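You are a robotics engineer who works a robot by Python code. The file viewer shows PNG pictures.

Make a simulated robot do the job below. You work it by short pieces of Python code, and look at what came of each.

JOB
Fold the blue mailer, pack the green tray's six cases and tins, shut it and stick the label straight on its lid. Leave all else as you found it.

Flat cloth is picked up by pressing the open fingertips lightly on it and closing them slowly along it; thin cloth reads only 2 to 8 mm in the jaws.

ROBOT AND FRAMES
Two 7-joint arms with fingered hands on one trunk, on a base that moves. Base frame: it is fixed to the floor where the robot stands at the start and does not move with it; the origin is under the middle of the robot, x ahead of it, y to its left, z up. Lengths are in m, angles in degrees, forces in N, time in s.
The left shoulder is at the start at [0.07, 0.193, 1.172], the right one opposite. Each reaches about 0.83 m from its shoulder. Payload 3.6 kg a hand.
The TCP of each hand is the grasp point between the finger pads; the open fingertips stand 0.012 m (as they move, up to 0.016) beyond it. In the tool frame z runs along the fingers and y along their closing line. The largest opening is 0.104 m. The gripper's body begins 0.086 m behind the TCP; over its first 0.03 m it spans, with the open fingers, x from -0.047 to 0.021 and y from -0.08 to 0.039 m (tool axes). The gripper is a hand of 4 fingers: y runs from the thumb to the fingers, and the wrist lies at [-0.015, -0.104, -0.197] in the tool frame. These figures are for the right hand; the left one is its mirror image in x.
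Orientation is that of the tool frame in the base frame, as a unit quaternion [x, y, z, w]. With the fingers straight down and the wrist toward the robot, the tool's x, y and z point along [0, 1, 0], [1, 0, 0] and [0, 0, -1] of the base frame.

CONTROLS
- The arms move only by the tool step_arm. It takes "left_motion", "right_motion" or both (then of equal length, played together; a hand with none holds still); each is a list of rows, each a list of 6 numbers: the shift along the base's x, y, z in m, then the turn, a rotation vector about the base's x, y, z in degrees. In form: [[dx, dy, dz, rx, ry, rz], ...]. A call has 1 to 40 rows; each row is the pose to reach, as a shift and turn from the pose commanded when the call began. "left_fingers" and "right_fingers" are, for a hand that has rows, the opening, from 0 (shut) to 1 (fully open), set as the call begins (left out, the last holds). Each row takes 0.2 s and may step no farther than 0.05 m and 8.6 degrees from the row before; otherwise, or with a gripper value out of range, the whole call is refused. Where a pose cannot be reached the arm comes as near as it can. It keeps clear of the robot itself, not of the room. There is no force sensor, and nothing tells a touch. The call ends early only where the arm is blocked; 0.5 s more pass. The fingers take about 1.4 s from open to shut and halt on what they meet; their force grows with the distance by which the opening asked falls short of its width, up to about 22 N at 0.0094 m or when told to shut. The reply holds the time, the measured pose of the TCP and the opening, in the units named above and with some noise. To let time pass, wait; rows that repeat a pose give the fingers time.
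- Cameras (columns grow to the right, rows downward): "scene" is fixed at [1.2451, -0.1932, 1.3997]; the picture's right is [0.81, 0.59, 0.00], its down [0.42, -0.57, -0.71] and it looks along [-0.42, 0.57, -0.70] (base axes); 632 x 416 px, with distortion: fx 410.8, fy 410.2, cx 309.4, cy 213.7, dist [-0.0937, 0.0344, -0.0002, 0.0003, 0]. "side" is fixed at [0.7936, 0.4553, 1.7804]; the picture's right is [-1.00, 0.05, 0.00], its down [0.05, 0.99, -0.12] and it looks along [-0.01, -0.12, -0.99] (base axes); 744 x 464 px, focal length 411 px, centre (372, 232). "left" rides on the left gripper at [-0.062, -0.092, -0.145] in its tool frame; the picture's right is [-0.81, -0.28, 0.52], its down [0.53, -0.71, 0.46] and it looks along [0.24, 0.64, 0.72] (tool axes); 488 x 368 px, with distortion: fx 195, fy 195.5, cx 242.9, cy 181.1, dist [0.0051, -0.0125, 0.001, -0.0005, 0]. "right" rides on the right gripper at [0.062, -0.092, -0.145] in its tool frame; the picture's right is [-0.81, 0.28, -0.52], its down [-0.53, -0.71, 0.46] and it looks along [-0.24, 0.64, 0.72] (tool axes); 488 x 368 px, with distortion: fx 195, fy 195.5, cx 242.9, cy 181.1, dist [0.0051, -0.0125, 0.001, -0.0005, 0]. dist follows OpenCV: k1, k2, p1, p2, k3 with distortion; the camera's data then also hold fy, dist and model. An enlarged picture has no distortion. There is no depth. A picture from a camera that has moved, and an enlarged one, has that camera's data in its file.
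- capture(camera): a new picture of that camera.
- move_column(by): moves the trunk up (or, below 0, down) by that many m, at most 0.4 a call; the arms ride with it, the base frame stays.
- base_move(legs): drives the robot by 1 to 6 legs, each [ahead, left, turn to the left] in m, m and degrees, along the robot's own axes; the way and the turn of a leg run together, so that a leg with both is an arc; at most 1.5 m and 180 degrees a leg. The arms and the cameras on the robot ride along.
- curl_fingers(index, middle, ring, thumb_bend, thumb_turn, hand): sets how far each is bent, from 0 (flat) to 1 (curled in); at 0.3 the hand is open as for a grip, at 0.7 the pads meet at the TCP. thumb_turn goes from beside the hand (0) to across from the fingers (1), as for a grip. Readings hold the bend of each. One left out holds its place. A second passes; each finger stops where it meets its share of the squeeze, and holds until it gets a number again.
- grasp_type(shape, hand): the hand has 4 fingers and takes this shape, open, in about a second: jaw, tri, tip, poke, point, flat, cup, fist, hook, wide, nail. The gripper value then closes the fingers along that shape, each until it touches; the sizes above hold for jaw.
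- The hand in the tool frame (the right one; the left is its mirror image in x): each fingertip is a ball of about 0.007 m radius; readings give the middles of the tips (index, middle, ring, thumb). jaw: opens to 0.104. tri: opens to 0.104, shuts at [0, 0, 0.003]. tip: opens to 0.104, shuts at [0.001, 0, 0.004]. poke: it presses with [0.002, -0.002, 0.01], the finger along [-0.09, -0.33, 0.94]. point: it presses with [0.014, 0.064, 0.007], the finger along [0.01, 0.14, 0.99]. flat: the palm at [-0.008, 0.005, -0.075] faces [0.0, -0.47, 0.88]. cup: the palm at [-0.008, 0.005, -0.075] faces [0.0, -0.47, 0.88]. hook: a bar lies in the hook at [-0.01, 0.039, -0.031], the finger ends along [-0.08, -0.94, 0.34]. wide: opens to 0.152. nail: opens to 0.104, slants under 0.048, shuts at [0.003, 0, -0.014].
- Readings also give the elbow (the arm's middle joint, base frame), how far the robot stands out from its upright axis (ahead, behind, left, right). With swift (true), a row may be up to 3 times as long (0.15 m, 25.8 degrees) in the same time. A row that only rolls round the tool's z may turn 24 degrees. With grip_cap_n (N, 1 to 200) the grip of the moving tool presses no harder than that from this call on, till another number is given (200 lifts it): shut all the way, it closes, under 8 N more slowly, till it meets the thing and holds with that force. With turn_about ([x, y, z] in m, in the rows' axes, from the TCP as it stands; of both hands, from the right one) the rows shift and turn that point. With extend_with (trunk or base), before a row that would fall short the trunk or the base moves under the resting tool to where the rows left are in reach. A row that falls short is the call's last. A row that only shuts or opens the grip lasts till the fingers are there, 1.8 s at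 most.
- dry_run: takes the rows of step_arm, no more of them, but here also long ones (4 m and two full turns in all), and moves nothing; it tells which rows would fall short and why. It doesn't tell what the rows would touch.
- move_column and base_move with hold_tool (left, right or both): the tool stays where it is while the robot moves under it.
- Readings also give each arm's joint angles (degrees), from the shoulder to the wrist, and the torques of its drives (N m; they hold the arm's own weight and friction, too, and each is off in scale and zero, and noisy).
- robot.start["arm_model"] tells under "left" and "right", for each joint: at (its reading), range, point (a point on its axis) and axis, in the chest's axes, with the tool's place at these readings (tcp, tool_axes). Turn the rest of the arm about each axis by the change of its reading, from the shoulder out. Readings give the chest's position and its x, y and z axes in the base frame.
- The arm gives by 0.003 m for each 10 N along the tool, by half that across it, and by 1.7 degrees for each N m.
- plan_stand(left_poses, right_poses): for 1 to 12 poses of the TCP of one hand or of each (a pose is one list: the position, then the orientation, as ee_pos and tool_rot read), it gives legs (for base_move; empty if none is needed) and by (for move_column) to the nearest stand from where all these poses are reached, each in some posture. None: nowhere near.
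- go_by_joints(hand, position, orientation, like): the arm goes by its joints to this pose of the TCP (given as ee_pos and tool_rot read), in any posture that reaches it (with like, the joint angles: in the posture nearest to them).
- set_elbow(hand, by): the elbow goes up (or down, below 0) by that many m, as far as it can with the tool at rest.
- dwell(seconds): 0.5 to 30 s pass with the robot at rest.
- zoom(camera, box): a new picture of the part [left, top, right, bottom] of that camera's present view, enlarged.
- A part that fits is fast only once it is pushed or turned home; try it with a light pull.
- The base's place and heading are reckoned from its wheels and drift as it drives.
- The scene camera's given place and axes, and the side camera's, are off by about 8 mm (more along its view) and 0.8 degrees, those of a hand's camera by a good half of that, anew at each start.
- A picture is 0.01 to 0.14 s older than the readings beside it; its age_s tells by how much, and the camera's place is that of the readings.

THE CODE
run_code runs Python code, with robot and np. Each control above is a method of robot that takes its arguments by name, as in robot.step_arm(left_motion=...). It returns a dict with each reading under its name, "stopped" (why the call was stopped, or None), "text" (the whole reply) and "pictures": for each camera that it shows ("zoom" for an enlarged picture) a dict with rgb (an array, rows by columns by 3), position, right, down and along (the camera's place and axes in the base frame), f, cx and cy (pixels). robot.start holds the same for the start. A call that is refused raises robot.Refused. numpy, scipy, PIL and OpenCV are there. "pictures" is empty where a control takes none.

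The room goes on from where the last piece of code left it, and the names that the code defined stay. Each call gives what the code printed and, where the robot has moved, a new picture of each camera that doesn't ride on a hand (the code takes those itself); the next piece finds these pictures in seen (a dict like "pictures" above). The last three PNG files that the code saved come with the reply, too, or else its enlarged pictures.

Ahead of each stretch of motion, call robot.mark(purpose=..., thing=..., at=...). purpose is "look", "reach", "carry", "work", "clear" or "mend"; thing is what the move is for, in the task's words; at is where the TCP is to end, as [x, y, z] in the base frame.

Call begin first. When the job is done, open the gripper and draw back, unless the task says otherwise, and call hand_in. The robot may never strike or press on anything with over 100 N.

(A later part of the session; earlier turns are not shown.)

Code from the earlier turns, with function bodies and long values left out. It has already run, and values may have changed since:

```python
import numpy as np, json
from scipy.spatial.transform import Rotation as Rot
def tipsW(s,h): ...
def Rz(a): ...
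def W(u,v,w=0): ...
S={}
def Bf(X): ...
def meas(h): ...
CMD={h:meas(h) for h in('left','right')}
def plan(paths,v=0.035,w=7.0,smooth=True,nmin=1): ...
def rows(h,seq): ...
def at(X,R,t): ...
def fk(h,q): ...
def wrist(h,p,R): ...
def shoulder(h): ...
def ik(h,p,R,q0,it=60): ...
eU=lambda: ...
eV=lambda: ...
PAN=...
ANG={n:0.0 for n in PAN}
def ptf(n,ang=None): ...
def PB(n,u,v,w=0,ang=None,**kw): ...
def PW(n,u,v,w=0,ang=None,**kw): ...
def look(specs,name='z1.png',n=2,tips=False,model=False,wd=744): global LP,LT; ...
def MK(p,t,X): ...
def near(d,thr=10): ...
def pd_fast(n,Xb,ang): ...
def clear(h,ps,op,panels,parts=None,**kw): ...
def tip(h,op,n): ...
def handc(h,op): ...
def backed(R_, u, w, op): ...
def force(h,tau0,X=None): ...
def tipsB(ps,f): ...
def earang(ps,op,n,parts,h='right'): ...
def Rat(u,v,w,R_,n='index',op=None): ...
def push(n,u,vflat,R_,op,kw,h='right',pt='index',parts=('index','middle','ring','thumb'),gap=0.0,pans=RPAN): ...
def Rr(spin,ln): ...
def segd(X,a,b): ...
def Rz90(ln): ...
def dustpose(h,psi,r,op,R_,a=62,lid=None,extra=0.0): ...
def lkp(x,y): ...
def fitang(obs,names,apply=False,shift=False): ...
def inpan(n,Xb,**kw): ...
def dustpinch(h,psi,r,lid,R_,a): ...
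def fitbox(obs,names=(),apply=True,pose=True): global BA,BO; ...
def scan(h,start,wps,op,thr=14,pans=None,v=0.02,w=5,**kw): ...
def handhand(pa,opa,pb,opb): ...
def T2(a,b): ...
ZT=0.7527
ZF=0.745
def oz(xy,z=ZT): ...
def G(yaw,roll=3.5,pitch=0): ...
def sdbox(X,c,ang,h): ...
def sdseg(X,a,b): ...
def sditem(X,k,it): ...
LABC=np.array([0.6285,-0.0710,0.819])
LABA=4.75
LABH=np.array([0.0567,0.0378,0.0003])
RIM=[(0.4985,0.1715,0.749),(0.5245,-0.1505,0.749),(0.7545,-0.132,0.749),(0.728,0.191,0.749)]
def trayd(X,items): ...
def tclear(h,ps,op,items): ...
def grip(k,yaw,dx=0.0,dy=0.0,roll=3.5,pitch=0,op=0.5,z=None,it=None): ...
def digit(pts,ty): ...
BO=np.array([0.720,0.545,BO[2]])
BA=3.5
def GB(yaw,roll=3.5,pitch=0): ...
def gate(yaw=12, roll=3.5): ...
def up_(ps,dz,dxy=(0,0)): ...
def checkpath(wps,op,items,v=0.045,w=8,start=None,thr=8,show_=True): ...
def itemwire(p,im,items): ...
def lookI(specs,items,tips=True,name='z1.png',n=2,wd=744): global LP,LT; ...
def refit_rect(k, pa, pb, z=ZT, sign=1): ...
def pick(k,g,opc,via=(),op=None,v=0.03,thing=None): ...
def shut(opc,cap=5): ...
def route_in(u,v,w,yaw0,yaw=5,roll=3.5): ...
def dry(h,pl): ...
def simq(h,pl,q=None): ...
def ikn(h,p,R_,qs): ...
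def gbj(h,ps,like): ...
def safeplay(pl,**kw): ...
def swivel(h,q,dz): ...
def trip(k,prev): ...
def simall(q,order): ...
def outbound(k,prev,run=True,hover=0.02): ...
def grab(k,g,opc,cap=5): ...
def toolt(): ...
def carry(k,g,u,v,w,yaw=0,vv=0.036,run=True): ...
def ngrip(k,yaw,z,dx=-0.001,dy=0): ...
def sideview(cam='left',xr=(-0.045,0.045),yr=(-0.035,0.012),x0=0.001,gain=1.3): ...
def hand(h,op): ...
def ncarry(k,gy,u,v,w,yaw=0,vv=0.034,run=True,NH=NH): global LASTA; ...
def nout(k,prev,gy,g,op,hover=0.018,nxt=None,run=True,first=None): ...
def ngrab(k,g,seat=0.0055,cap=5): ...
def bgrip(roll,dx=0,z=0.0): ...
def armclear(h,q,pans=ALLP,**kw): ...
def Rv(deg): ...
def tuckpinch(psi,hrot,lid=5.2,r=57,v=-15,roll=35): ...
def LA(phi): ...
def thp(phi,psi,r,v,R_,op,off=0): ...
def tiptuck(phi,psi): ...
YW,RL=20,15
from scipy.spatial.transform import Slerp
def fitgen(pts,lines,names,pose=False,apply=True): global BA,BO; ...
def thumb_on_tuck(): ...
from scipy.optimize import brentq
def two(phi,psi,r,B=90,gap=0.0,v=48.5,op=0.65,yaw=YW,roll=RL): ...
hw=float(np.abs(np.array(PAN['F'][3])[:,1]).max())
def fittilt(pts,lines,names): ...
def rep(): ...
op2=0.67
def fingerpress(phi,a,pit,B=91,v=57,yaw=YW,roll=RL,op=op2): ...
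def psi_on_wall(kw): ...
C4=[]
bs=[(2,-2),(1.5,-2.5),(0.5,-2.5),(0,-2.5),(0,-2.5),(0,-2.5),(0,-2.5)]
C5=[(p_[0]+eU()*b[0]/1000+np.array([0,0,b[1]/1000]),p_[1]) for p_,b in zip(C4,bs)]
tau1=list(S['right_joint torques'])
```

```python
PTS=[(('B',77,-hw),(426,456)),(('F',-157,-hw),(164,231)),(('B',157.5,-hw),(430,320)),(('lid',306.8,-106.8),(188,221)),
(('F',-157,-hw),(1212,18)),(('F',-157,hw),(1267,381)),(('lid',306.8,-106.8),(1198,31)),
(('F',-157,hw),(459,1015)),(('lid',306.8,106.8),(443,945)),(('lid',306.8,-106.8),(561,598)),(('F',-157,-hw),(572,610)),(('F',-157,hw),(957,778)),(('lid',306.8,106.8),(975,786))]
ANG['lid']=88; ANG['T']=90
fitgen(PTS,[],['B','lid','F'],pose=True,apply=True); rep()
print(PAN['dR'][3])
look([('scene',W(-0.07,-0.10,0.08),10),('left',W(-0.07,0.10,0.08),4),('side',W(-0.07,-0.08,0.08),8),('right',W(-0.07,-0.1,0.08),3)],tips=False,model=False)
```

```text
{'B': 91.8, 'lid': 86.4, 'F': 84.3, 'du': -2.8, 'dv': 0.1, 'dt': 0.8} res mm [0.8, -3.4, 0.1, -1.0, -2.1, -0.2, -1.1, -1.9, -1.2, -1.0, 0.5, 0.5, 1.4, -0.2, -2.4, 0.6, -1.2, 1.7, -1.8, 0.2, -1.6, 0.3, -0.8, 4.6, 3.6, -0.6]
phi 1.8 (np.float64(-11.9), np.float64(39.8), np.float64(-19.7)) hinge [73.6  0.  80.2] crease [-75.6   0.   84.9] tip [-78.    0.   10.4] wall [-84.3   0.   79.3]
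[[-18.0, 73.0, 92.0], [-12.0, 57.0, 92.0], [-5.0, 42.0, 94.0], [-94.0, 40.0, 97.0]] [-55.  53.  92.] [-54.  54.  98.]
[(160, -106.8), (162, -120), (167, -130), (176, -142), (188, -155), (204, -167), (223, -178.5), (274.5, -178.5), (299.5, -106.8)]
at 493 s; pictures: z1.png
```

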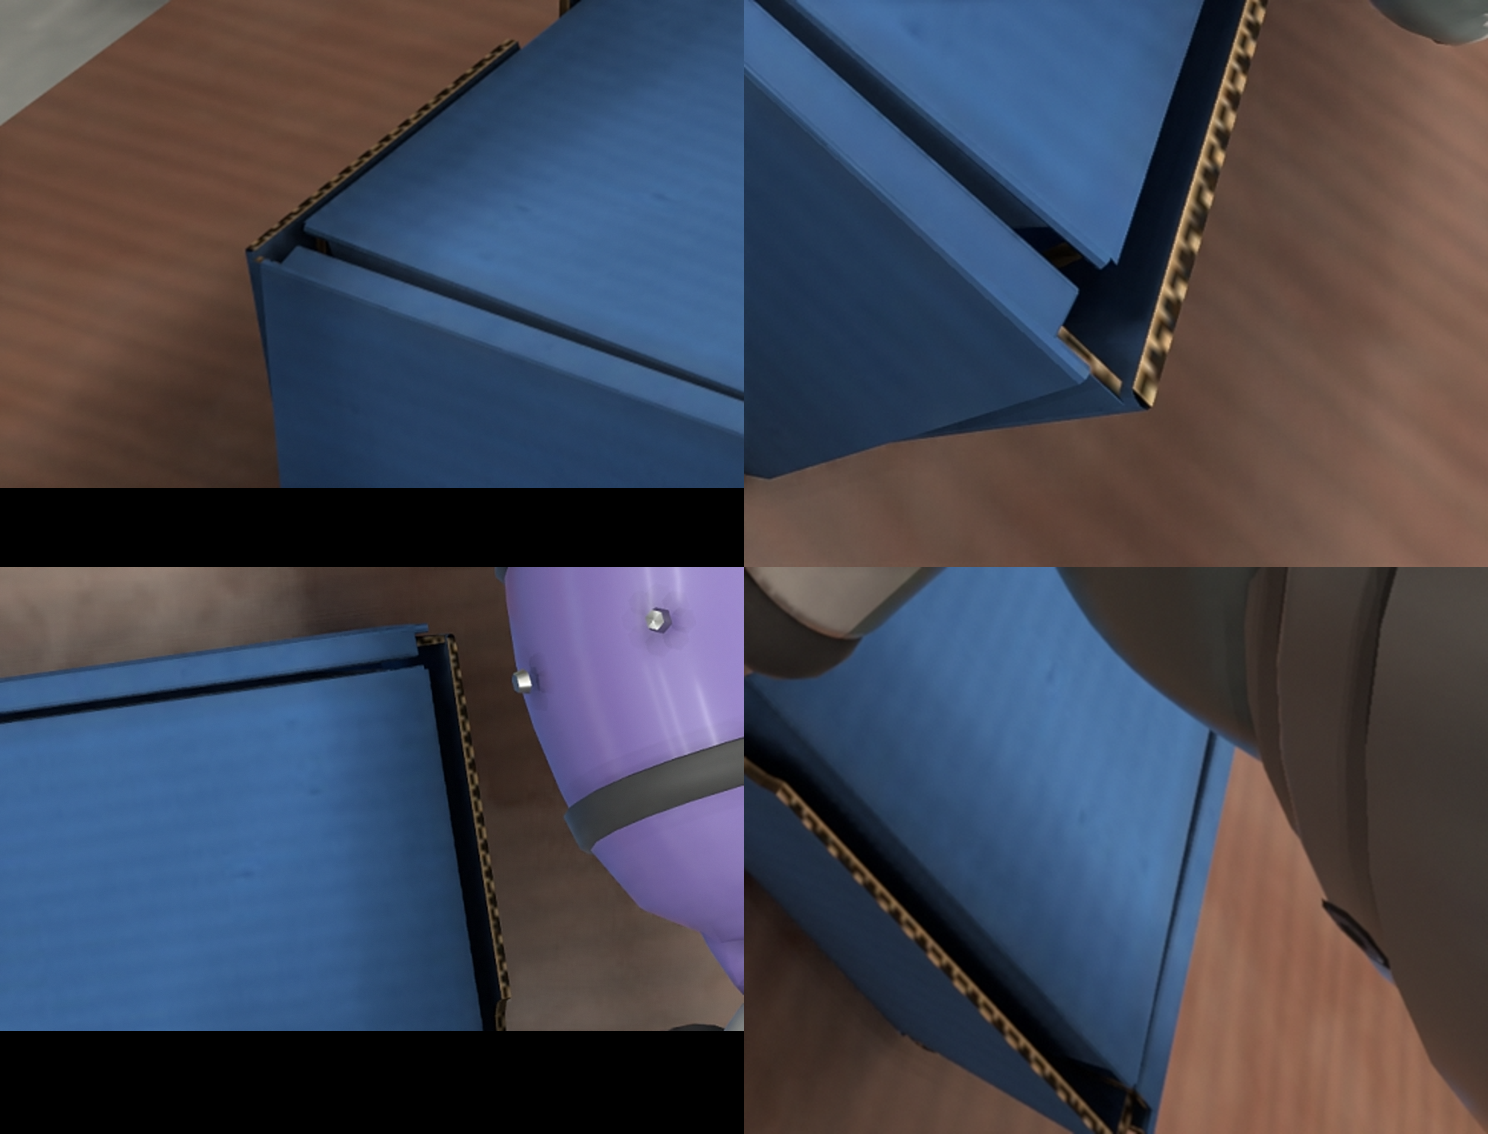

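```python
p0,R0=CMD['right']
UP=[(p0+np.array([0,0,0.008]),R0),(p0+np.array([0,0,0.018]),R0),(p0+np.array([0,0,0.036])-eV()*0.008,GB(18,4,1)),(p0+np.array([0,0,0.058])-eV()*0.032-eU()*0.006,GB(15,4,7))]
MK('clear','lid of the blue mailer',UP[-1])
r=safeplay({'right':UP},quiet=True)
look([('scene',W(-0.0,-0.06,0.07),4.2),('side',W(-0.02,0,0.10),3.6),('left',W(-0.05,0.08,0.07),2),('right',W(-0.08,0.0,0.07),1.3)],tips=False,model=False)
```

```text
at 494 s; pictures: scene, side, z1.png
```

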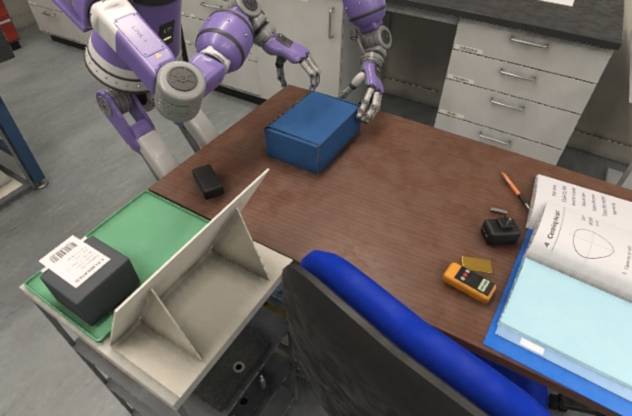

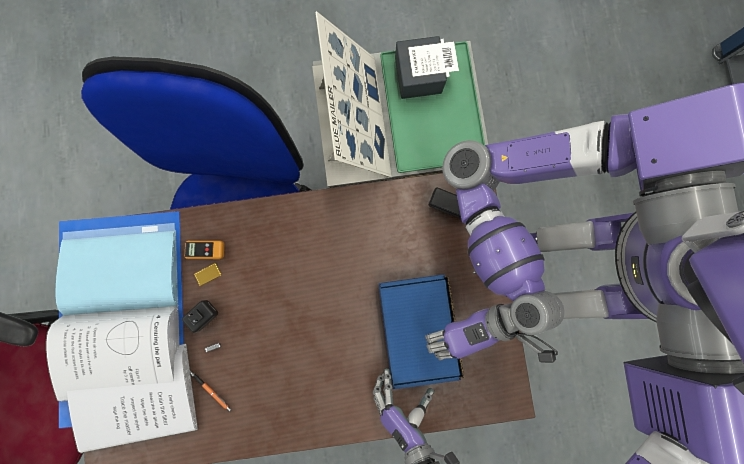

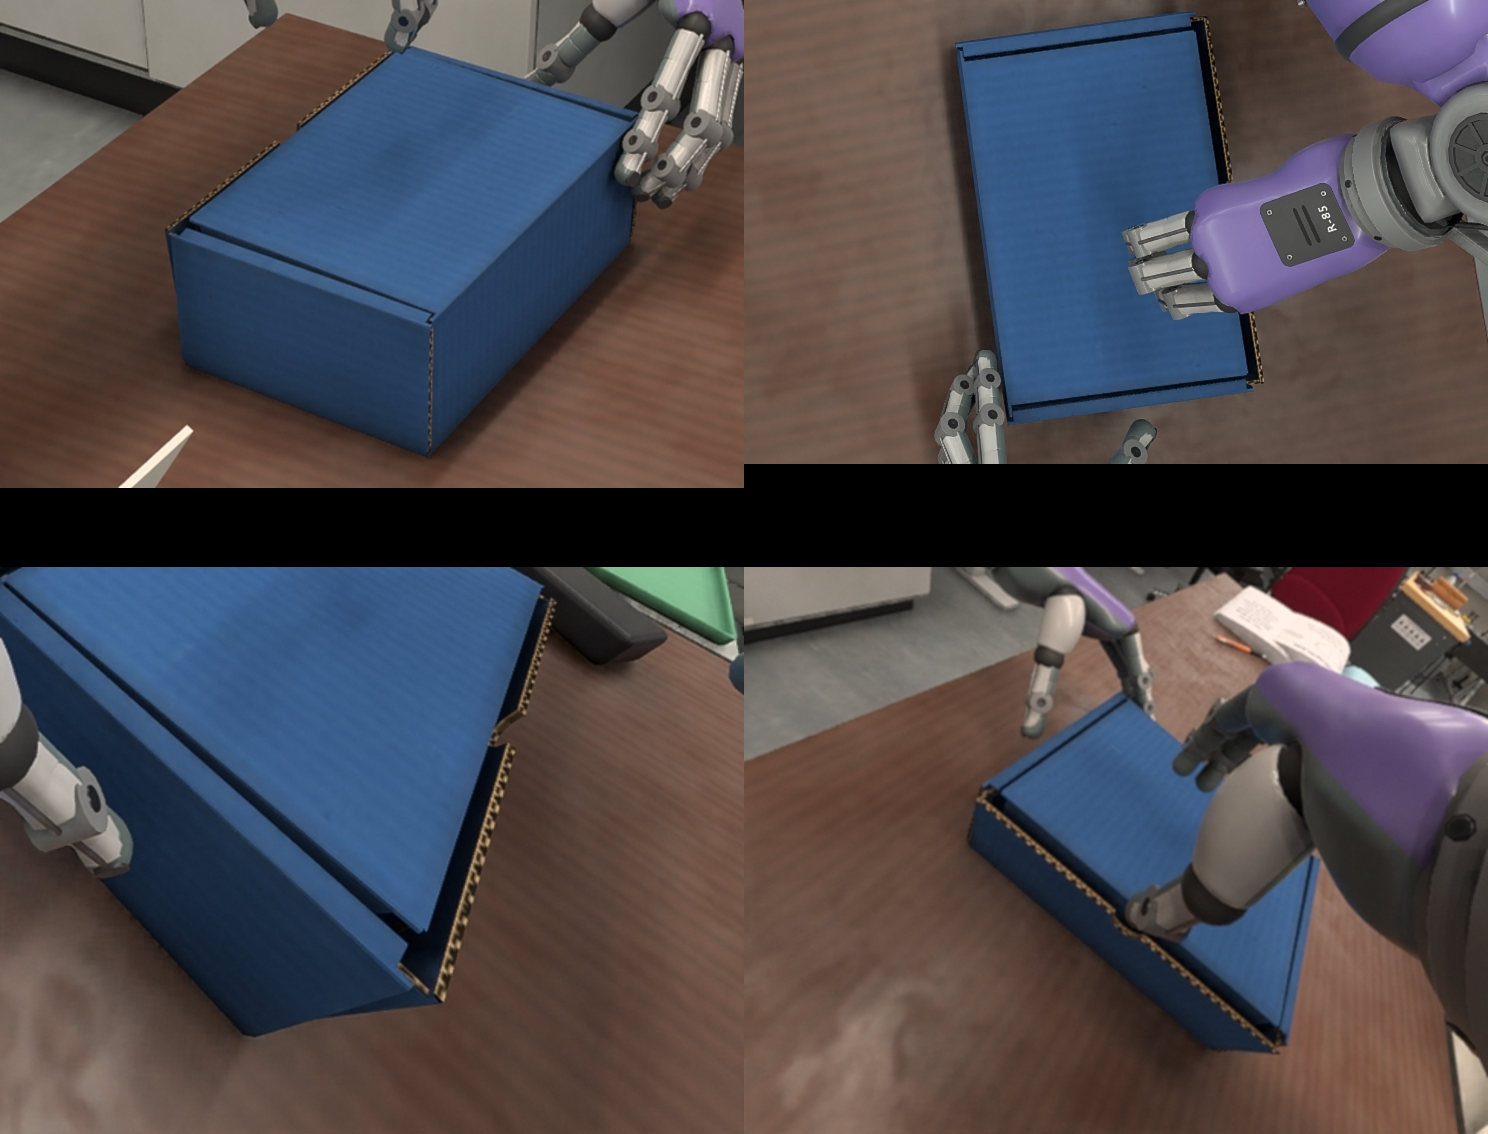

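```python
PTS=[(('B',77,-hw),(430,457)),(('F',-157,-hw),(167,231)),(('B',157.5,-hw),(433,321)),(('lid',306.8,-106.8),(191,222)),
(('F',-157,-hw),(1207,19)),(('F',-157,hw),(1262,381)),(('lid',306.8,-106.8),(1193,31)),(('lid',306.8,106.8),(1245,374)),
(('F',-157,hw),(442,1000)),(('lid',306.8,106.8),(425,932)),(('lid',306.8,-106.8),(543,587)),(('F',-157,-hw),(554,600)),(('F',-157,hw),(979,792)),(('F',-157,-hw),(1279,1051))]
fitgen(PTS,[],['B','lid','F'],pose=True,apply=True); rep(); print(BO,BA)
print(LABC,LABA,LABH,RIM,ZF,ZT)
XL=np.array([0.61,-0.073,0.81])
look([('scene',XL,5),('side',XL,6)],tips=False,model=False)
```

```text
{'B': 91.2, 'lid': 86.5, 'F': 84.4, 'du': 0.5, 'dv': 0.1, 'dt': -0.2} res mm [0.4, -2.9, 0.3, -0.4, -1.3, 0.4, -0.3, -2.6, -1.2, -0.8, -0.1, 1.4, 0.9, 0.7, 1.4, 0.5, -3.4, 0.4, -1.8, 0.3, -2.2, -0.4, -2.3, 0.4, 0.4, 5.6, 1.1, 3.1]
phi 2.3 (np.float64(-53.0), np.float64(10.7), np.float64(-32.0)) hinge [74.5  0.  80.2] crease [-74.7   0.   86.1] tip [-77.7   0.   11.6] wall [-84.1   0.   79.3]
[[-26.0, 37.0, 151.0], [-21.0, 19.0, 149.0], [-16.0, 5.0, 153.0], [-104.0, 11.0, 140.0]] [-62.  21. 150.] [-63.  21. 149.]
[0.7062 0.5837 0.7419] 4.757326091253649
[ 0.6285 -0.071   0.819 ] 4.75 [0.0567 0.0378 0.0003] [(0.4985, 0.1715, 0.749), (0.5245, -0.1505, 0.749), (0.7545, -0.132, 0.749), (0.728, 0.191, 0.749)] 0.745 0.7527
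at 494 s; pictures: z1.png
```

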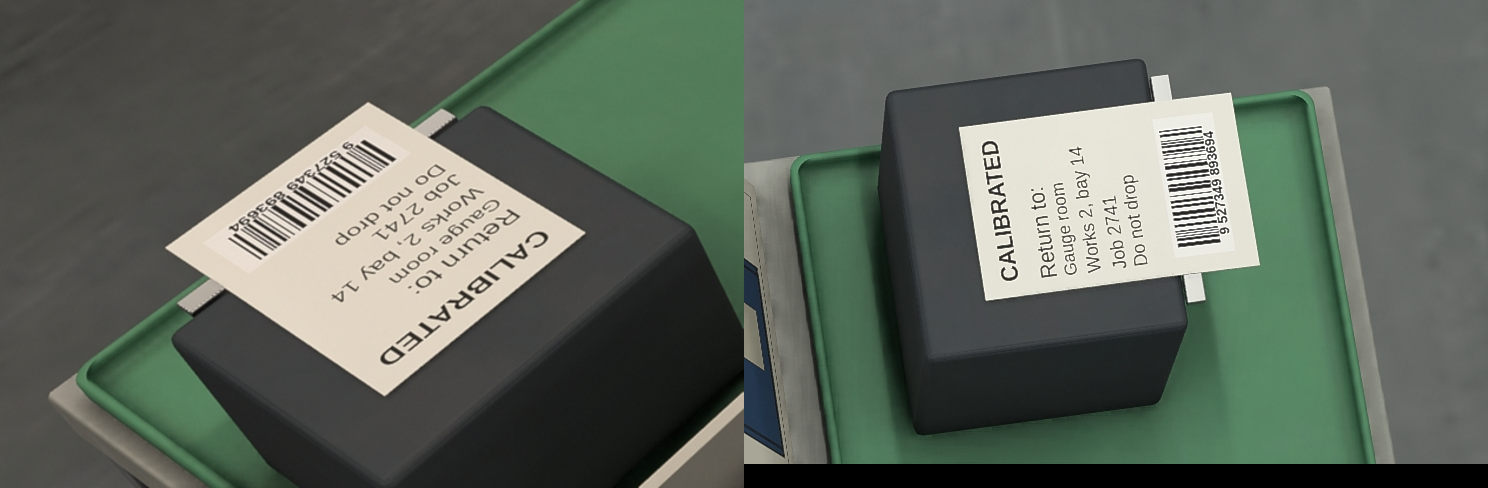

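```python
H0=handc('right',0.0)
for k in ('thumb','index','palm'):
    print(k,[(np.round(q*1000).astype(int).tolist(),round(r*1000)) for q,r in list(zip(*H0[k]))[::max(1,len(H0[k][1])//9)]], (H0[k][0][-1]*1000).round())
qL=np.array(S['left_joint angles']); print(qL, S['left_elbow'])
print([ (r_) for r_ in robot.start['arm_model']['left']['range']])
for yaw in (-30,-60,-90,-110):
  for roll,pit in ((-4,10),(-4,30),(-4,45),(-25,20),(-45,0),(25,30)):
    R_=GB(yaw,roll,pit); op_=0.5
    tips_=np.array([R_@tip('left',op_,n) for n in('index','middle','ring','thumb')]); i=np.argmin(tips_[:,2])
    ps=(W(0.043,0.0,0.091)-tips_[i],R_)
    q=qL.copy(); 
    sl_=Slerp([0,1],Rot.from_matrix([CMD['left'][1],R_]))
    for t in np.linspace(0,1,9)[1:]:
        q,e=ik('left',CMD['left'][0]*(1-t)+ps[0]*t,sl_(t).as_matrix(),q)
    print(yaw,roll,pit,'low',i,q.round(),'e %.4f'%e,'wrist',wrist('left',*ps).round(3),'elbow',fk('left',q)[2][3].round(2))
```

```text
thumb [([0, -28, -92], 16), ([0, -27, -84], 15), ([0, -25, -77], 14), ([0, -24, -69], 14), ([0, -23, -62], 13), ([0, -22, -54], 12), ([0, -20, -46], 11), ([0, -19, -39], 11), ([0, -18, -31], 10), ([0, -17, -23], 9), ([0, -15, -15], 8), ([0, -14, -12], 8), ([0, -12, -8], 8), ([0, -11, -4], 8), ([0, -9, -1], 8), ([0, -8, 3], 8)] [ 0. -8.  3.]
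index [([10, 30, -76], 10), ([10, 30, -67], 9), ([9, 30, -58], 9), ([9, 29, -49], 9), ([8, 29, -40], 8), ([8, 29, -31], 8), ([8, 27, -26], 8), ([7, 25, -21], 8), ([7, 22, -16], 8), ([6, 20, -11], 8), ([6, 18, -7], 8), ([6, 16, -5], 7), ([6, 13, -2], 7), ([6, 11, 0], 7), ([6, 9, 2], 7), ([6, 7, 4], 7)] [6. 7. 4.]
palm [([-26, -45, -118], 21), ([-27, -20, -106], 19), ([-28, 5, -94], 18), ([0, -45, -118], 21), ([2, -20, -106], 19), ([3, 5, -94], 18), ([-12, -45, -118], 21), ([-12, -20, -106], 19), ([-12, 5, -94], 18)] [-12.  18. -88.]
[-54.4 139.3  17.1  76.6  43.7  48.1  95.5] [0.5488, 0.8735, 1.1788]
[[-66.0, 170.0], [-23.0, 147.0], [-147.0, 147.0], [2.0, 144.0], [-164.0, 164.0], [-115.0, 115.0], [-172.0, 172.0]]
-30 -4 10 low 3 [-64. 134.  63. 112.  26. -35.  79.] e 0.0001 wrist [0.667 0.657 1.016] elbow [0.54 0.88 1.15]
-30 -4 30 low 3 [-49. 146.  28. 118. 148.  52. -36.] e 0.0001 wrist [0.614 0.678 0.969] elbow [0.57 0.84 1.2 ]
-30 -4 45 low 3 [-65. 136.  39. 116. 130.  62. -39.] e 0.0000 wrist [0.585 0.688 0.923] elbow [0.54 0.88 1.14]
-30 -25 20 low 3 [-51. 138.  34. 107. 131.  25.  -5.] e 0.0001 wrist [0.663 0.72  0.975] elbow [0.55 0.87 1.19]
-30 -45 0 low 2 [-46. 140.  25. 102.  51.  25.  88.] e 0.0000 wrist [0.681 0.764 0.981] elbow [0.55 0.87 1.21]
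-30 25 30 low 3 [-65. 143.  48. 122. -18. -68.  93.] e 0.0000 wrist [0.584 0.615 0.964] elbow [0.57 0.85 1.14]
-60 -4 10 low 3 [-47. 146.  37. 101.  38.   4.  61.] e 0.0000 wrist [0.713 0.689 1.016] elbow [0.57 0.84 1.22]
-60 -4 30 low 3 [-65. 129.  55. 103.  63.  13.  18.] e 0.0000 wrist [0.677 0.734 0.969] elbow [0.52 0.9  1.14]
-60 -4 45 low 3 [-65. 132.  44.  99.  74.  39.   6.] e 0.0001 wrist [0.658 0.757 0.923] elbow [0.52 0.9  1.14]
-60 -25 20 low 3 [-53. 146.  33.  87.  43.  32.  70.] e 0.0000 wrist [0.74  0.745 0.975] elbow [0.57 0.84 1.19]
-60 -45 0 low 2 [-56. 146.  37.  75.   8.  56. 114.] e 0.0000 wrist [0.778 0.774 0.981] elbow [0.57 0.84 1.18]
-60 25 30 low 3 [-55. 137.  37. 116. 125.  35. -65.] e 0.0001 wrist [0.621 0.694 0.964] elbow [0.54 0.88 1.18]
-90 -4 10 low 3 [-56. 146.  50.  86. -16.  36.  91.] e 0.0000 wrist [0.768 0.693 1.016] elbow [0.58 0.83 1.18]
-90 -4 30 low 3 [-57. 146.  38.  80.  27.  49.  51.] e 0.0000 wrist [0.76  0.75  0.969] elbow [0.57 0.84 1.17]
-90 -4 45 low 3 [-65. 144.  41.  73.  36.  64.  43.] e 0.0000 wrist [0.755 0.78  0.923] elbow [0.57 0.84 1.13]
-90 -25 20 low 3 [-65. 146.  57.  70.  -6.  57.  95.] e 0.0192 wrist [0.82  0.728 0.975] elbow [0.58 0.83 1.14]
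-90 -45 0 low 2 [-65. 146.  61.  65. -24.  79. 117.] e 0.0456 wrist [0.868 0.735 0.981] elbow [0.58 0.83 1.14]
-90 25 30 low 3 [-61. 133.  49.  98.  28.  29.  15.] e 0.0000 wrist [0.691 0.744 0.964] elbow [0.53 0.89 1.15]
-110 -4 10 low 3 [-65. 146.  66.  78. -33.  57.  89.] e 0.0086 wrist [0.803 0.68  1.016] elbow [0.58 0.83 1.14]
-110 -4 30 low 3 [-65. 146.  55.  70.  -1.  66.  64.] e 0.0162 wrist [0.815 0.736 0.969] elbow [0.58 0.83 1.14]
-110 -4 45 low 3 [-65. 146.  46.  67.  18.  75.  52.] e 0.0351 wrist [0.82  0.766 0.923] elbow [0.57 0.84 1.14]
-110 -25 20 low 3 [-65. 146.  62.  71. -18.  68.  93.] e 0.0563 wrist [0.864 0.695 0.975] elbow [0.58 0.83 1.14]
-110 -45 0 low 2 [-65. 146.  66.  67. -36.  88. 111.] e 0.0885 wrist [0.911 0.685 0.981] elbow [0.58 0.83 1.15]
-110 25 30 low 3 [-58. 143.  41.  83.  19.  54.  21.] e 0.0000 wrist [0.748 0.754 0.964] elbow [0.56 0.85 1.17]
at 494 s; pictures: none, as the robot has not moved
```

```python
eL=Rz(LABA)@np.array([1.,0,0]); eLv=Rz(LABA)@np.array([0,1.,0])
def lgrasp(dy,dl,depth=0.013): 
    return (LABC-eL*(LABH[0]-depth)-0*eLv, G(LABA+dy,0,90-dl) if dy==0 else Rz(LABA+dy)@G(0,0,90-dl))
def lplace(dy,dl,h=0.023,depth=0.013):
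    L=2*LABH[0]-depth; uf=0.0567
    return (W(uf-np.sqrt(L*L-h*h),0,0.0825+h), Rz(BA+dy)@G(0,0,90-dl))
q0=np.array(S['right_joint angles'])
for dl in (15,25,35):
  for dy in (0,15,30):
    g=lgrasp(dy,dl); pp=lplace(dy,dl)
    wps=[(W(-0.08,-0.25,0.17),G(0,3,35)),(np.array([0.56,0.08,0.90]),Rz(LABA+dy)@G(0,0,80-dl)),(g[0]-g[1][:,2]*0.04,g[1]),g,(g[0]+[0,0,0.06],g[1]),(np.array([0.66,0.25,0.93]),Rz(LABA+dy+10)@G(0,0,85-dl)),(pp[0]+[0,0,0.05],pp[1]),pp]
    t=robot.dry_run(right_motion=rows('right',wps))['text'].split('\n')[0][:260]
    print(dl,dy,'d %.3f %.3f'%tuple(np.linalg.norm(wrist('right',*x)-shoulder('right')) for x in(g,pp)),t)
```

```text
15 0 d 0.557 0.473 right hand would fall short: row 1, 2, 3, 4, 5, 6, 7 (row 1: joint 4 at its end (1 is at the shoulder); short by 0.153 m and 20.0 degrees; another posture of the arm reaches the last pose; with extend_with the robot looks for a place from which the rows are in
15 15 d 0.597 0.449 right hand would fall short: row 1, 2, 3, 4, 5, 6, 7 (row 1: joint 4 at its end (1 is at the shoulder); short by 0.153 m and 20.0 degrees; another posture of the arm reaches the last pose; with extend_with the robot looks for a place from which the rows are in
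15 30 d 0.637 0.437 right hand would fall short: row 1, 2, 3, 4, 5, 6, 7 (row 1: joint 4 at its end (1 is at the shoulder); short by 0.153 m and 20.0 degrees; another posture of the arm reaches the last pose; with extend_with the robot looks for a place from which the rows are in
25 0 d 0.530 0.442 right hand would fall short: row 1, 2, 3, 4, 5, 6, 7 (row 1: joint 4 at its end (1 is at the shoulder); short by 0.153 m and 20.0 degrees; another posture of the arm reaches the last pose; with extend_with the robot looks for a place from which the rows are in
25 15 d 0.573 0.415 right hand would fall short: row 1, 2, 3, 4, 5, 6, 7 (row 1: joint 4 at its end (1 is at the shoulder); short by 0.153 m and 20.0 degrees; another posture of the arm reaches the last pose; with extend_with the robot looks for a place from which the rows are in
25 30 d 0.615 0.402 right hand would fall short: row 1, 2, 3, 4, 5, 6, 7 (row 1: joint 4 at its end (1 is at the shoulder); short by 0.153 m and 20.0 degrees; another posture of the arm reaches the last pose; with extend_with the robot looks for a place from which the rows are in
35 0 d 0.505 0.414 right hand would fall short: row 1, 2, 3, 4, 5, 6, 7 (row 1: joint 4 at its end (1 is at the shoulder); short by 0.153 m and 20.0 degrees; another posture of the arm reaches the last pose; with extend_with the robot looks for a place from which the rows are in
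35 15 d 0.549 0.385 right hand would fall short: row 1, 2, 3, 4, 5, 6, 7 (row 1: joint 4 at its end (1 is at the shoulder); short by 0.153 m and 20.0 degrees; another posture of the arm reaches the last pose; with extend_with the robot looks for a place from which the rows are in
35 30 d 0.593 0.371 right hand would fall short: row 1, 2, 3, 4, 5, 6, 7 (row 1: joint 4 at its end (1 is at the shoulder); short by 0.153 m and 20.0 degrees; another posture of the arm reaches the last pose; with extend_with the robot looks for a place from which the rows are in
at 494 s; pictures: scene, side
```

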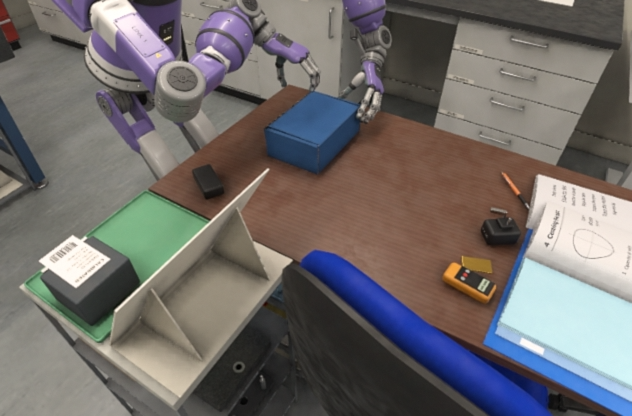

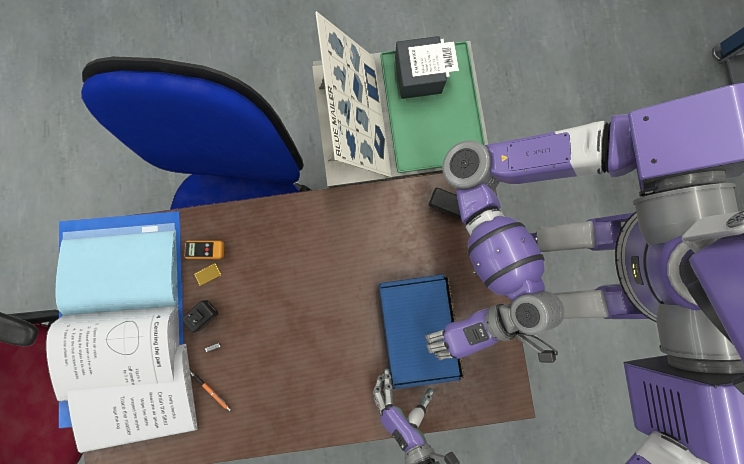

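```python
WR=np.array([-0.015,-0.104,-0.197])
def byw(w,R_): return (np.array(w)-R_@WR,R_)
print(wrist('right',*CMD['right']),shoulder('right'),CMD['right'][0])
def trip(dy,dl):
    g=lgrasp(dy,dl); pp=lplace(dy,dl)
    out=[byw((0.53,0.38,0.99),Rz(22)@G(0,2,32)),byw((0.48,0.17,0.90),Rz(14+dy/2)@G(0,0,55)),byw((0.38,-0.02,0.82),Rz(LABA+dy)@G(0,0,85-dl)),(g[0]-g[1][:,2]*0.045,g[1]),g]
    back=[(g[0]+[-0.01,0,0.05],g[1]),byw((0.42,0.12,0.84),Rz(LABA+dy+5)@G(0,0,88-dl)),byw((0.46,0.35,0.85),Rz(LABA+dy+5)@G(0,0,88-dl)),(pp[0]+[0,0,0.04],pp[1]),pp]
    return out,back
for dl in (15,25,35):
  for dy in (0,15):
    o,b=trip(dy,dl); wps=o+b
    t=robot.dry_run(right_motion=rows('right',wps))['text'].split('\n')[0][:300]
    print(dl,dy,t)
    sv=CMD['right']; pl_=plan({'right':wps},0.04,7,True,1)['right']; qq=simq('right',pl_)
    print('   ',[q.round().astype(int).tolist() for q,e in qq[::8]],qq[-1][0].round(),'%.4f'%max(e for q,e in qq))
```

```text
[0.5326 0.5301 1.073 ] [0.3375 0.2782 1.1705] [0.6428 0.5996 0.8916]
15 0 right hand would fall short: row 8 (row 8: the arm would meet the robot's body; short by 0.057 m and 0.0 degrees; another posture of the arm reaches the last pose; with extend_with the robot looks for a place from which the rows are in reach)
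    [[84, 20, -86, 129, 10, -93, 81], [64, 78, -98, 129, -74, -65, 129], [39, 83, -103, 88, -90, -110, 171], [85, 82, -145, 102, -94, -108, 163], [81, 41, -128, 121, -78, -109, 113]] [  68.    3. -116.   88.  -70. -112.  104.] 0.0693
15 15 right hand would fall short: row 9 (row 9: the arm would meet the robot's body; short by 0.122 m and 6.0 degrees; another posture of the arm reaches the last pose; with extend_with the robot looks for a place from which the rows are in reach)
    [[84, 20, -86, 128, 10, -93, 81], [63, 80, -99, 126, -85, -62, 138], [76, 82, -146, 86, -98, -114, 171], [85, 83, -146, 94, -105, -108, 171], [82, 50, -133, 122, -90, -96, 123]] [  70.   13. -117.   95.  -76.  -99.  111.] 0.1115
25 0 right hand would fall short: row 8 (row 8: the arm would meet the robot's body; short by 0.083 m and 0.0 degrees; another posture of the arm reaches the last pose; with extend_with the robot looks for a place from which the rows are in reach)
    [[84, 20, -86, 129, 10, -93, 81], [64, 79, -98, 129, -75, -65, 130], [30, 85, -92, 91, -90, -99, 171], [14, 87, -68, 104, -96, -90, 164], [28, 46, -65, 121, -89, -65, 108]] [ 33.   7. -73.  97. -96. -72.  93.] 0.0610
25 15 right hand would fall short: row 9 (row 9: the arm would meet the robot's body; short by 0.126 m and 6.0 degrees; another posture of the arm reaches the last pose; with extend_with the robot looks for a place from which the rows are in reach)
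    [[84, 20, -86, 129, 10, -93, 81], [63, 81, -99, 126, -86, -62, 139], [74, 82, -146, 85, -97, -108, 171], [87, 86, -146, 97, -106, -95, 171], [81, 50, -132, 122, -81, -91, 123]] [  73.   15. -116.  104.  -66.  -96.  106.] 0.0984
35 0 right hand would fall short: row 8 (row 8: the arm would meet the robot's body; short by 0.045 m and 0.0 degrees; another posture of the arm reaches the last pose; with extend_with the robot looks for a place from which the rows are in reach)
    [[84, 20, -86, 129, 10, -93, 81], [64, 78, -98, 130, -73, -64, 128], [24, 85, -83, 92, -90, -84, 171], [-4, 93, -55, 101, -92, -87, 171], [14, 52, -50, 121, -84, -55, 113], [25, 4, -64, 104, -88, -63, 81]] [ 25.   4. -64. 104. -88. -63.  81.] 0.0561
35 15 right hand would fall short: row 9, 10 (row 9: the arm would meet the robot's body; short by 0.115 m and 5.0 degrees; another posture of the arm reaches the last pose; with extend_with the robot looks for a place from which the rows are in reach)
    [[84, 20, -86, 128, 10, -93, 81], [63, 80, -99, 126, -85, -61, 137], [78, 84, -146, 89, -99, -93, 171], [-65, 112, -15, 96, -88, -110, 171], [-65, 146, 2, 128, -61, -106, 145], [-65, 146, 43, 135, -38, -81, 122]] [-65. 146.  43. 135. -38. -81. 122.] 0.1431
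at 494 s; pictures: scene, side
```

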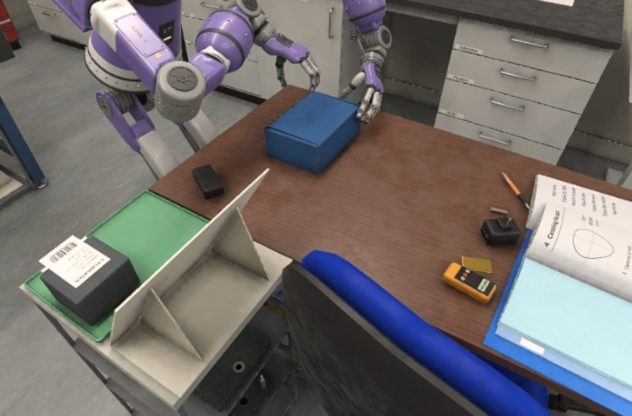

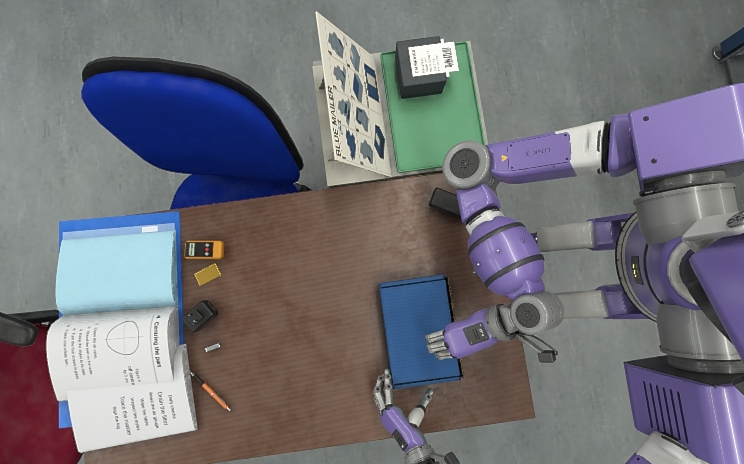

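```python
def DR(wps,h='right'):
    t=robot.dry_run(**{h+'_motion':rows(h,wps)})['text'].split('\n')[0]
    return 'OK' if 'every row is in reach' in t else t[t.find('row'):][:150]
for dl in (20,30,40,50):
  for dy in (0,12):
    pp=lplace(dy,dl,h=0.02)
    print(dl,dy,wrist('right',*pp).round(3),DR([(pp[0]+[0,0,0.05],pp[1]),pp]))
```

```text
20 0 [0.446 0.547 0.814] OK
20 12 [0.458 0.502 0.814] OK
30 0 [0.444 0.547 0.853] OK
30 12 [0.456 0.502 0.853] OK
40 0 [0.449 0.547 0.891] OK
40 12 [0.461 0.503 0.891] OK
50 0 [0.46  0.548 0.928] OK
50 12 [0.471 0.506 0.928] OK
at 494 s; pictures: scene, side
```

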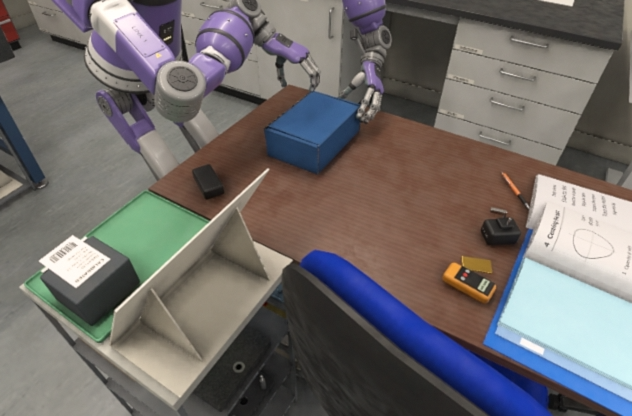

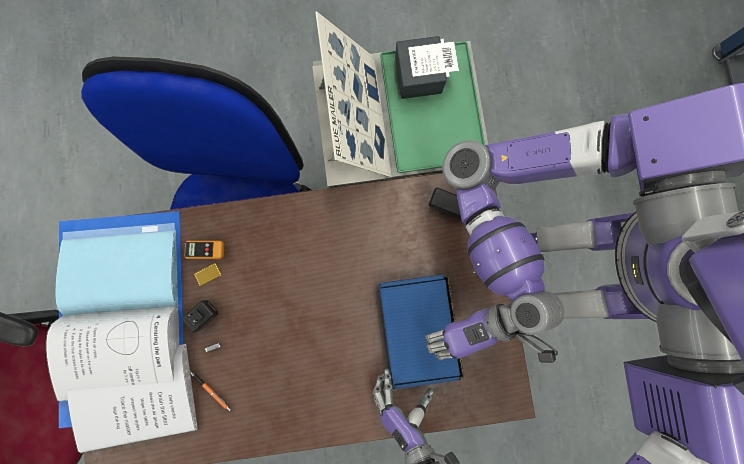

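```python
res=[]
for dl in (20,28):
  g=lgrasp(0,dl); pp=lplace(0,dl,h=0.02)
  out=[byw((0.53,0.38,0.99),Rz(22)@G(0,2,32)),byw((0.48,0.17,0.90),Rz(14)@G(0,0,55)),byw((0.38,-0.02,0.82),Rz(LABA)@G(0,0,85-dl)),(g[0]-g[1][:,2]*0.045,g[1]),g]
  for name,mid in (('a',[((0.47,0.10,0.88),10,58),((0.53,0.36,0.92),18,55)]),
                   ('b',[((0.46,0.06,0.93),10,50),((0.55,0.33,0.98),20,45)]),
                   ('c',[((0.47,0.08,0.88),8,62),((0.56,0.33,0.90),15,62),((0.52,0.50,0.90),10,62)]),
                   ('d',[((0.45,0.03,0.97),8,50),((0.57,0.25,1.02),15,45),((0.53,0.47,0.97),12,50)])):
    back=[(g[0]+[-0.01,0,0.05],g[1])]+[byw(w,Rz(y_)@G(0,0,p_)) for w,y_,p_ in mid]+[(pp[0]+[0,0,0.05],pp[1]),pp]
    print(dl,name,DR(out+back))
```

```text
20 a OK
20 b OK
20 c OK
20 d OK
28 a OK
28 b OK
28 c OK
28 d OK
at 494 s; pictures: scene, side
```

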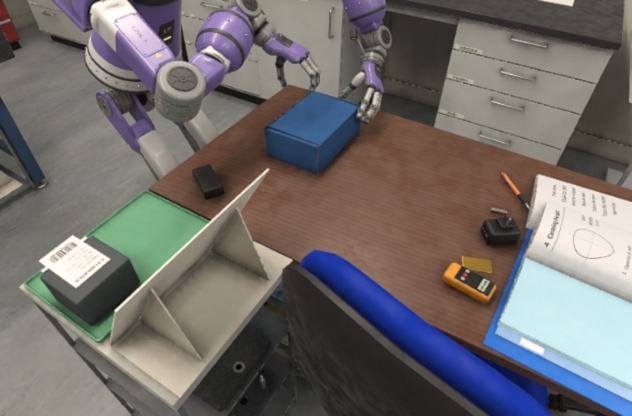

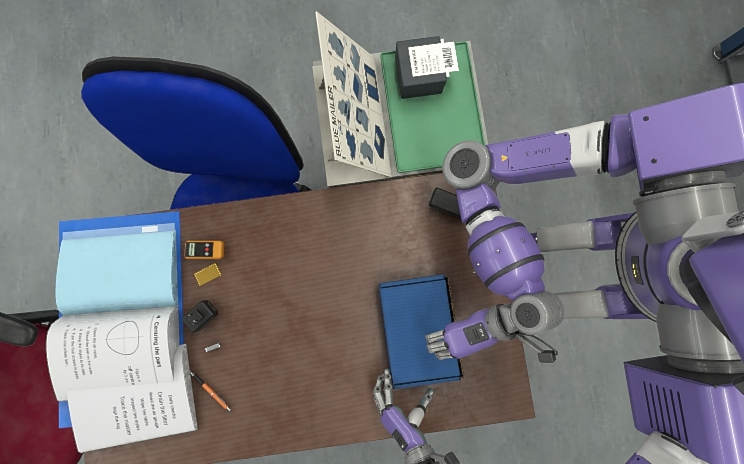

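```python
DL=20
g=lgrasp(0,DL); pp=lplace(0,DL,h=0.02)
pre=(g[0]-eL*0.045+np.array([0,0,0.003]),g[1])
OUT=[byw((0.52,0.37,0.985),Rz(21)@G(0,2,33)),byw((0.45,0.15,0.90),Rz(12)@G(0,0,54)),byw((0.355,-0.03,0.825),Rz(LABA)@G(0,0,66)),pre]
print([o[0].round(3) for o in OUT])
plo=checkpath(OUT+[g],0.35,{},thr=20)
def labpts(ps,depth=0.013):
    return np.array([ps[0]+ps[1]@np.array([x,0,z]) for x in(-0.038,0,0.038) for z in (-depth,0.04,0.1134-depth)])
BACK=[(g[0]-eL*0.012+[0,0,0.06],g[1]),(np.array([0.625,0.06,0.915]),Rz(8)@G(0,0,63)),(np.array([0.675,0.26,0.925]),Rz(13)@G(0,0,60)),(np.array([0.705,0.45,0.925]),Rz(13)@G(0,0,62)),(pp[0]+[0,0,0.05],pp[1]),pp]
plb=checkpath(BACK,0.0,{},start=g,thr=15)
for ps in plb:
    X_=labpts(ps); d=trayd(X_,{}); db=min(pd_fast(n,Bf(X_),ANG)[0].min() for n in('lid','sR','oR','F'))
    print(ps[0].round(3),'board %.0f disp %.0f box %.0f'%(d['board'].min()*1000,d['disp'].min()*1000,db),'wrist',wrist('right',*ps).round(2))
print(DR(OUT+[g]+BACK))
```

```text
[array([0.695, 0.457, 0.877]), array([0.663, 0.211, 0.868]), array([0.575, 0.003, 0.84 ]), array([ 0.54 , -0.078,  0.822])]
[ 0.555 -0.043  0.831] {'thumb/label': 16.9}
[ 0.585 -0.075  0.819] {'index/disp': 17.9, 'index/bar': 16.4, 'index/label': 15.1, 'middle/disp': 17.9, 'middle/bar': 16.4, 'middle/label': 15.1, 'ring/bar': 17.8, 'ring/label': 16.4, 'thumb/disp': 18.7, 'thumb/bar': 19.4, 'thumb/label': 15.7}
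18 rows, least wrist distance 0.268
[0.665 0.58  0.844] {'thumb/F': 9.1, 'index/lid': 14.8, 'middle/lid': 14.8, 'thumb/lid': -2.2, 'thumb/T': -0.8}
18 rows, least wrist distance 0.277
[ 0.575 -0.076  0.863] board 127 disp 11 box 490 wrist [ 0.36 -0.11  0.83]
[ 0.581 -0.055  0.895] board 134 disp 40 box 470 wrist [ 0.36 -0.09  0.87]
[ 0.598 -0.015  0.905] board 121 disp 47 box 431 wrist [ 0.38 -0.06  0.89]
[0.614 0.027 0.912] board 106 disp 51 box 390 wrist [ 0.39 -0.02  0.9 ]
[0.628 0.069 0.916] board 92 disp 74 box 348 wrist [0.41 0.02 0.91]
[0.64  0.112 0.919] board 79 disp 113 box 305 wrist [0.42 0.06 0.92]
[0.652 0.156 0.922] board 67 disp 156 box 263 wrist [0.44 0.1  0.92]
[0.662 0.199 0.924] board 55 disp 195 box 220 wrist [0.45 0.14 0.93]
[0.672 0.243 0.925] board 46 disp 237 box 177 wrist [0.46 0.18 0.93]
[0.681 0.287 0.925] board 68 disp 279 box 136 wrist [0.47 0.22 0.93]
[0.69  0.331 0.925] board 106 disp 319 box 98 wrist [0.48 0.27 0.93]
[0.698 0.375 0.925] board 149 disp 361 box 67 wrist [0.48 0.31 0.93]
[0.704 0.42  0.925] board 191 disp 403 box 55 wrist [0.49 0.36 0.93]
[0.704 0.465 0.925] board 233 disp 446 box 56 wrist [0.49 0.4  0.92]
[0.693 0.508 0.921] board 275 disp 488 box 55 wrist [0.48 0.45 0.91]
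[0.678 0.55  0.913] board 315 disp 527 box 50 wrist [0.46 0.5  0.89]
[0.665 0.58  0.889] board 340 disp 555 box 32 wrist [0.45 0.55 0.86]
[0.665 0.58  0.844] board 339 disp 551 box 5 wrist [0.45 0.55 0.81]
OK
at 494 s; pictures: scene, side
```

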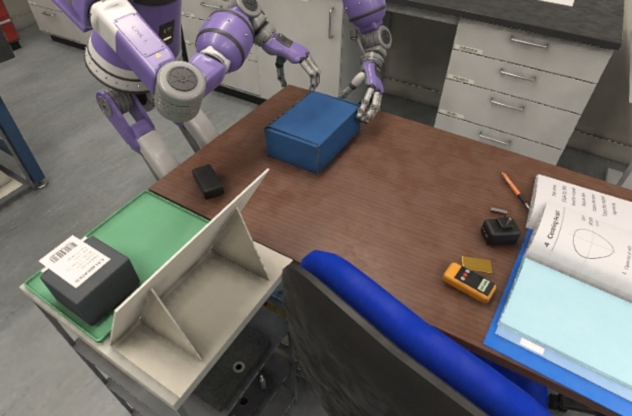

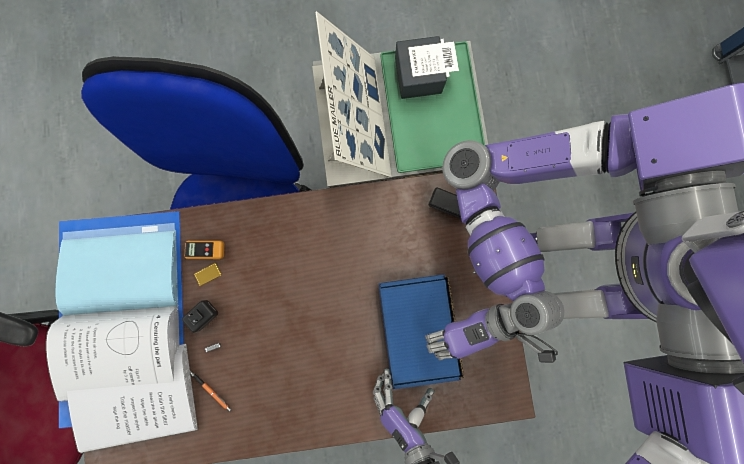

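```python
OUT[2]=(np.array([0.562,0.005,0.842]),OUT[2][1])
plo=checkpath(OUT,0.35,{},thr=22)
MK('reach','label',g)
r=safeplay({'right':plo},rf=0.35,quiet=True)
print(meas('right')[0].round(4),CMD['right'][0].round(4),S['right_joint angles'],S['right_elbow'])
XL=np.array([0.58,-0.073,0.815])
look([('scene',XL,5),('side',XL,6),('right',XL,1),('right',XL,3)],tips=True,model=False)
```

```text
[ 0.549 -0.038  0.833] {'thumb/label': 21.0}
17 rows, least wrist distance 0.268
[ 0.537  -0.0774  0.8233] [ 0.5401 -0.0783  0.822 ] [-6.5, 25.3, 48.7, 62.8, -15.5, 75.3, 56.2] [0.2106, 0.1182, 0.9378]
at 500 s; pictures: scene, side, z1.png
```

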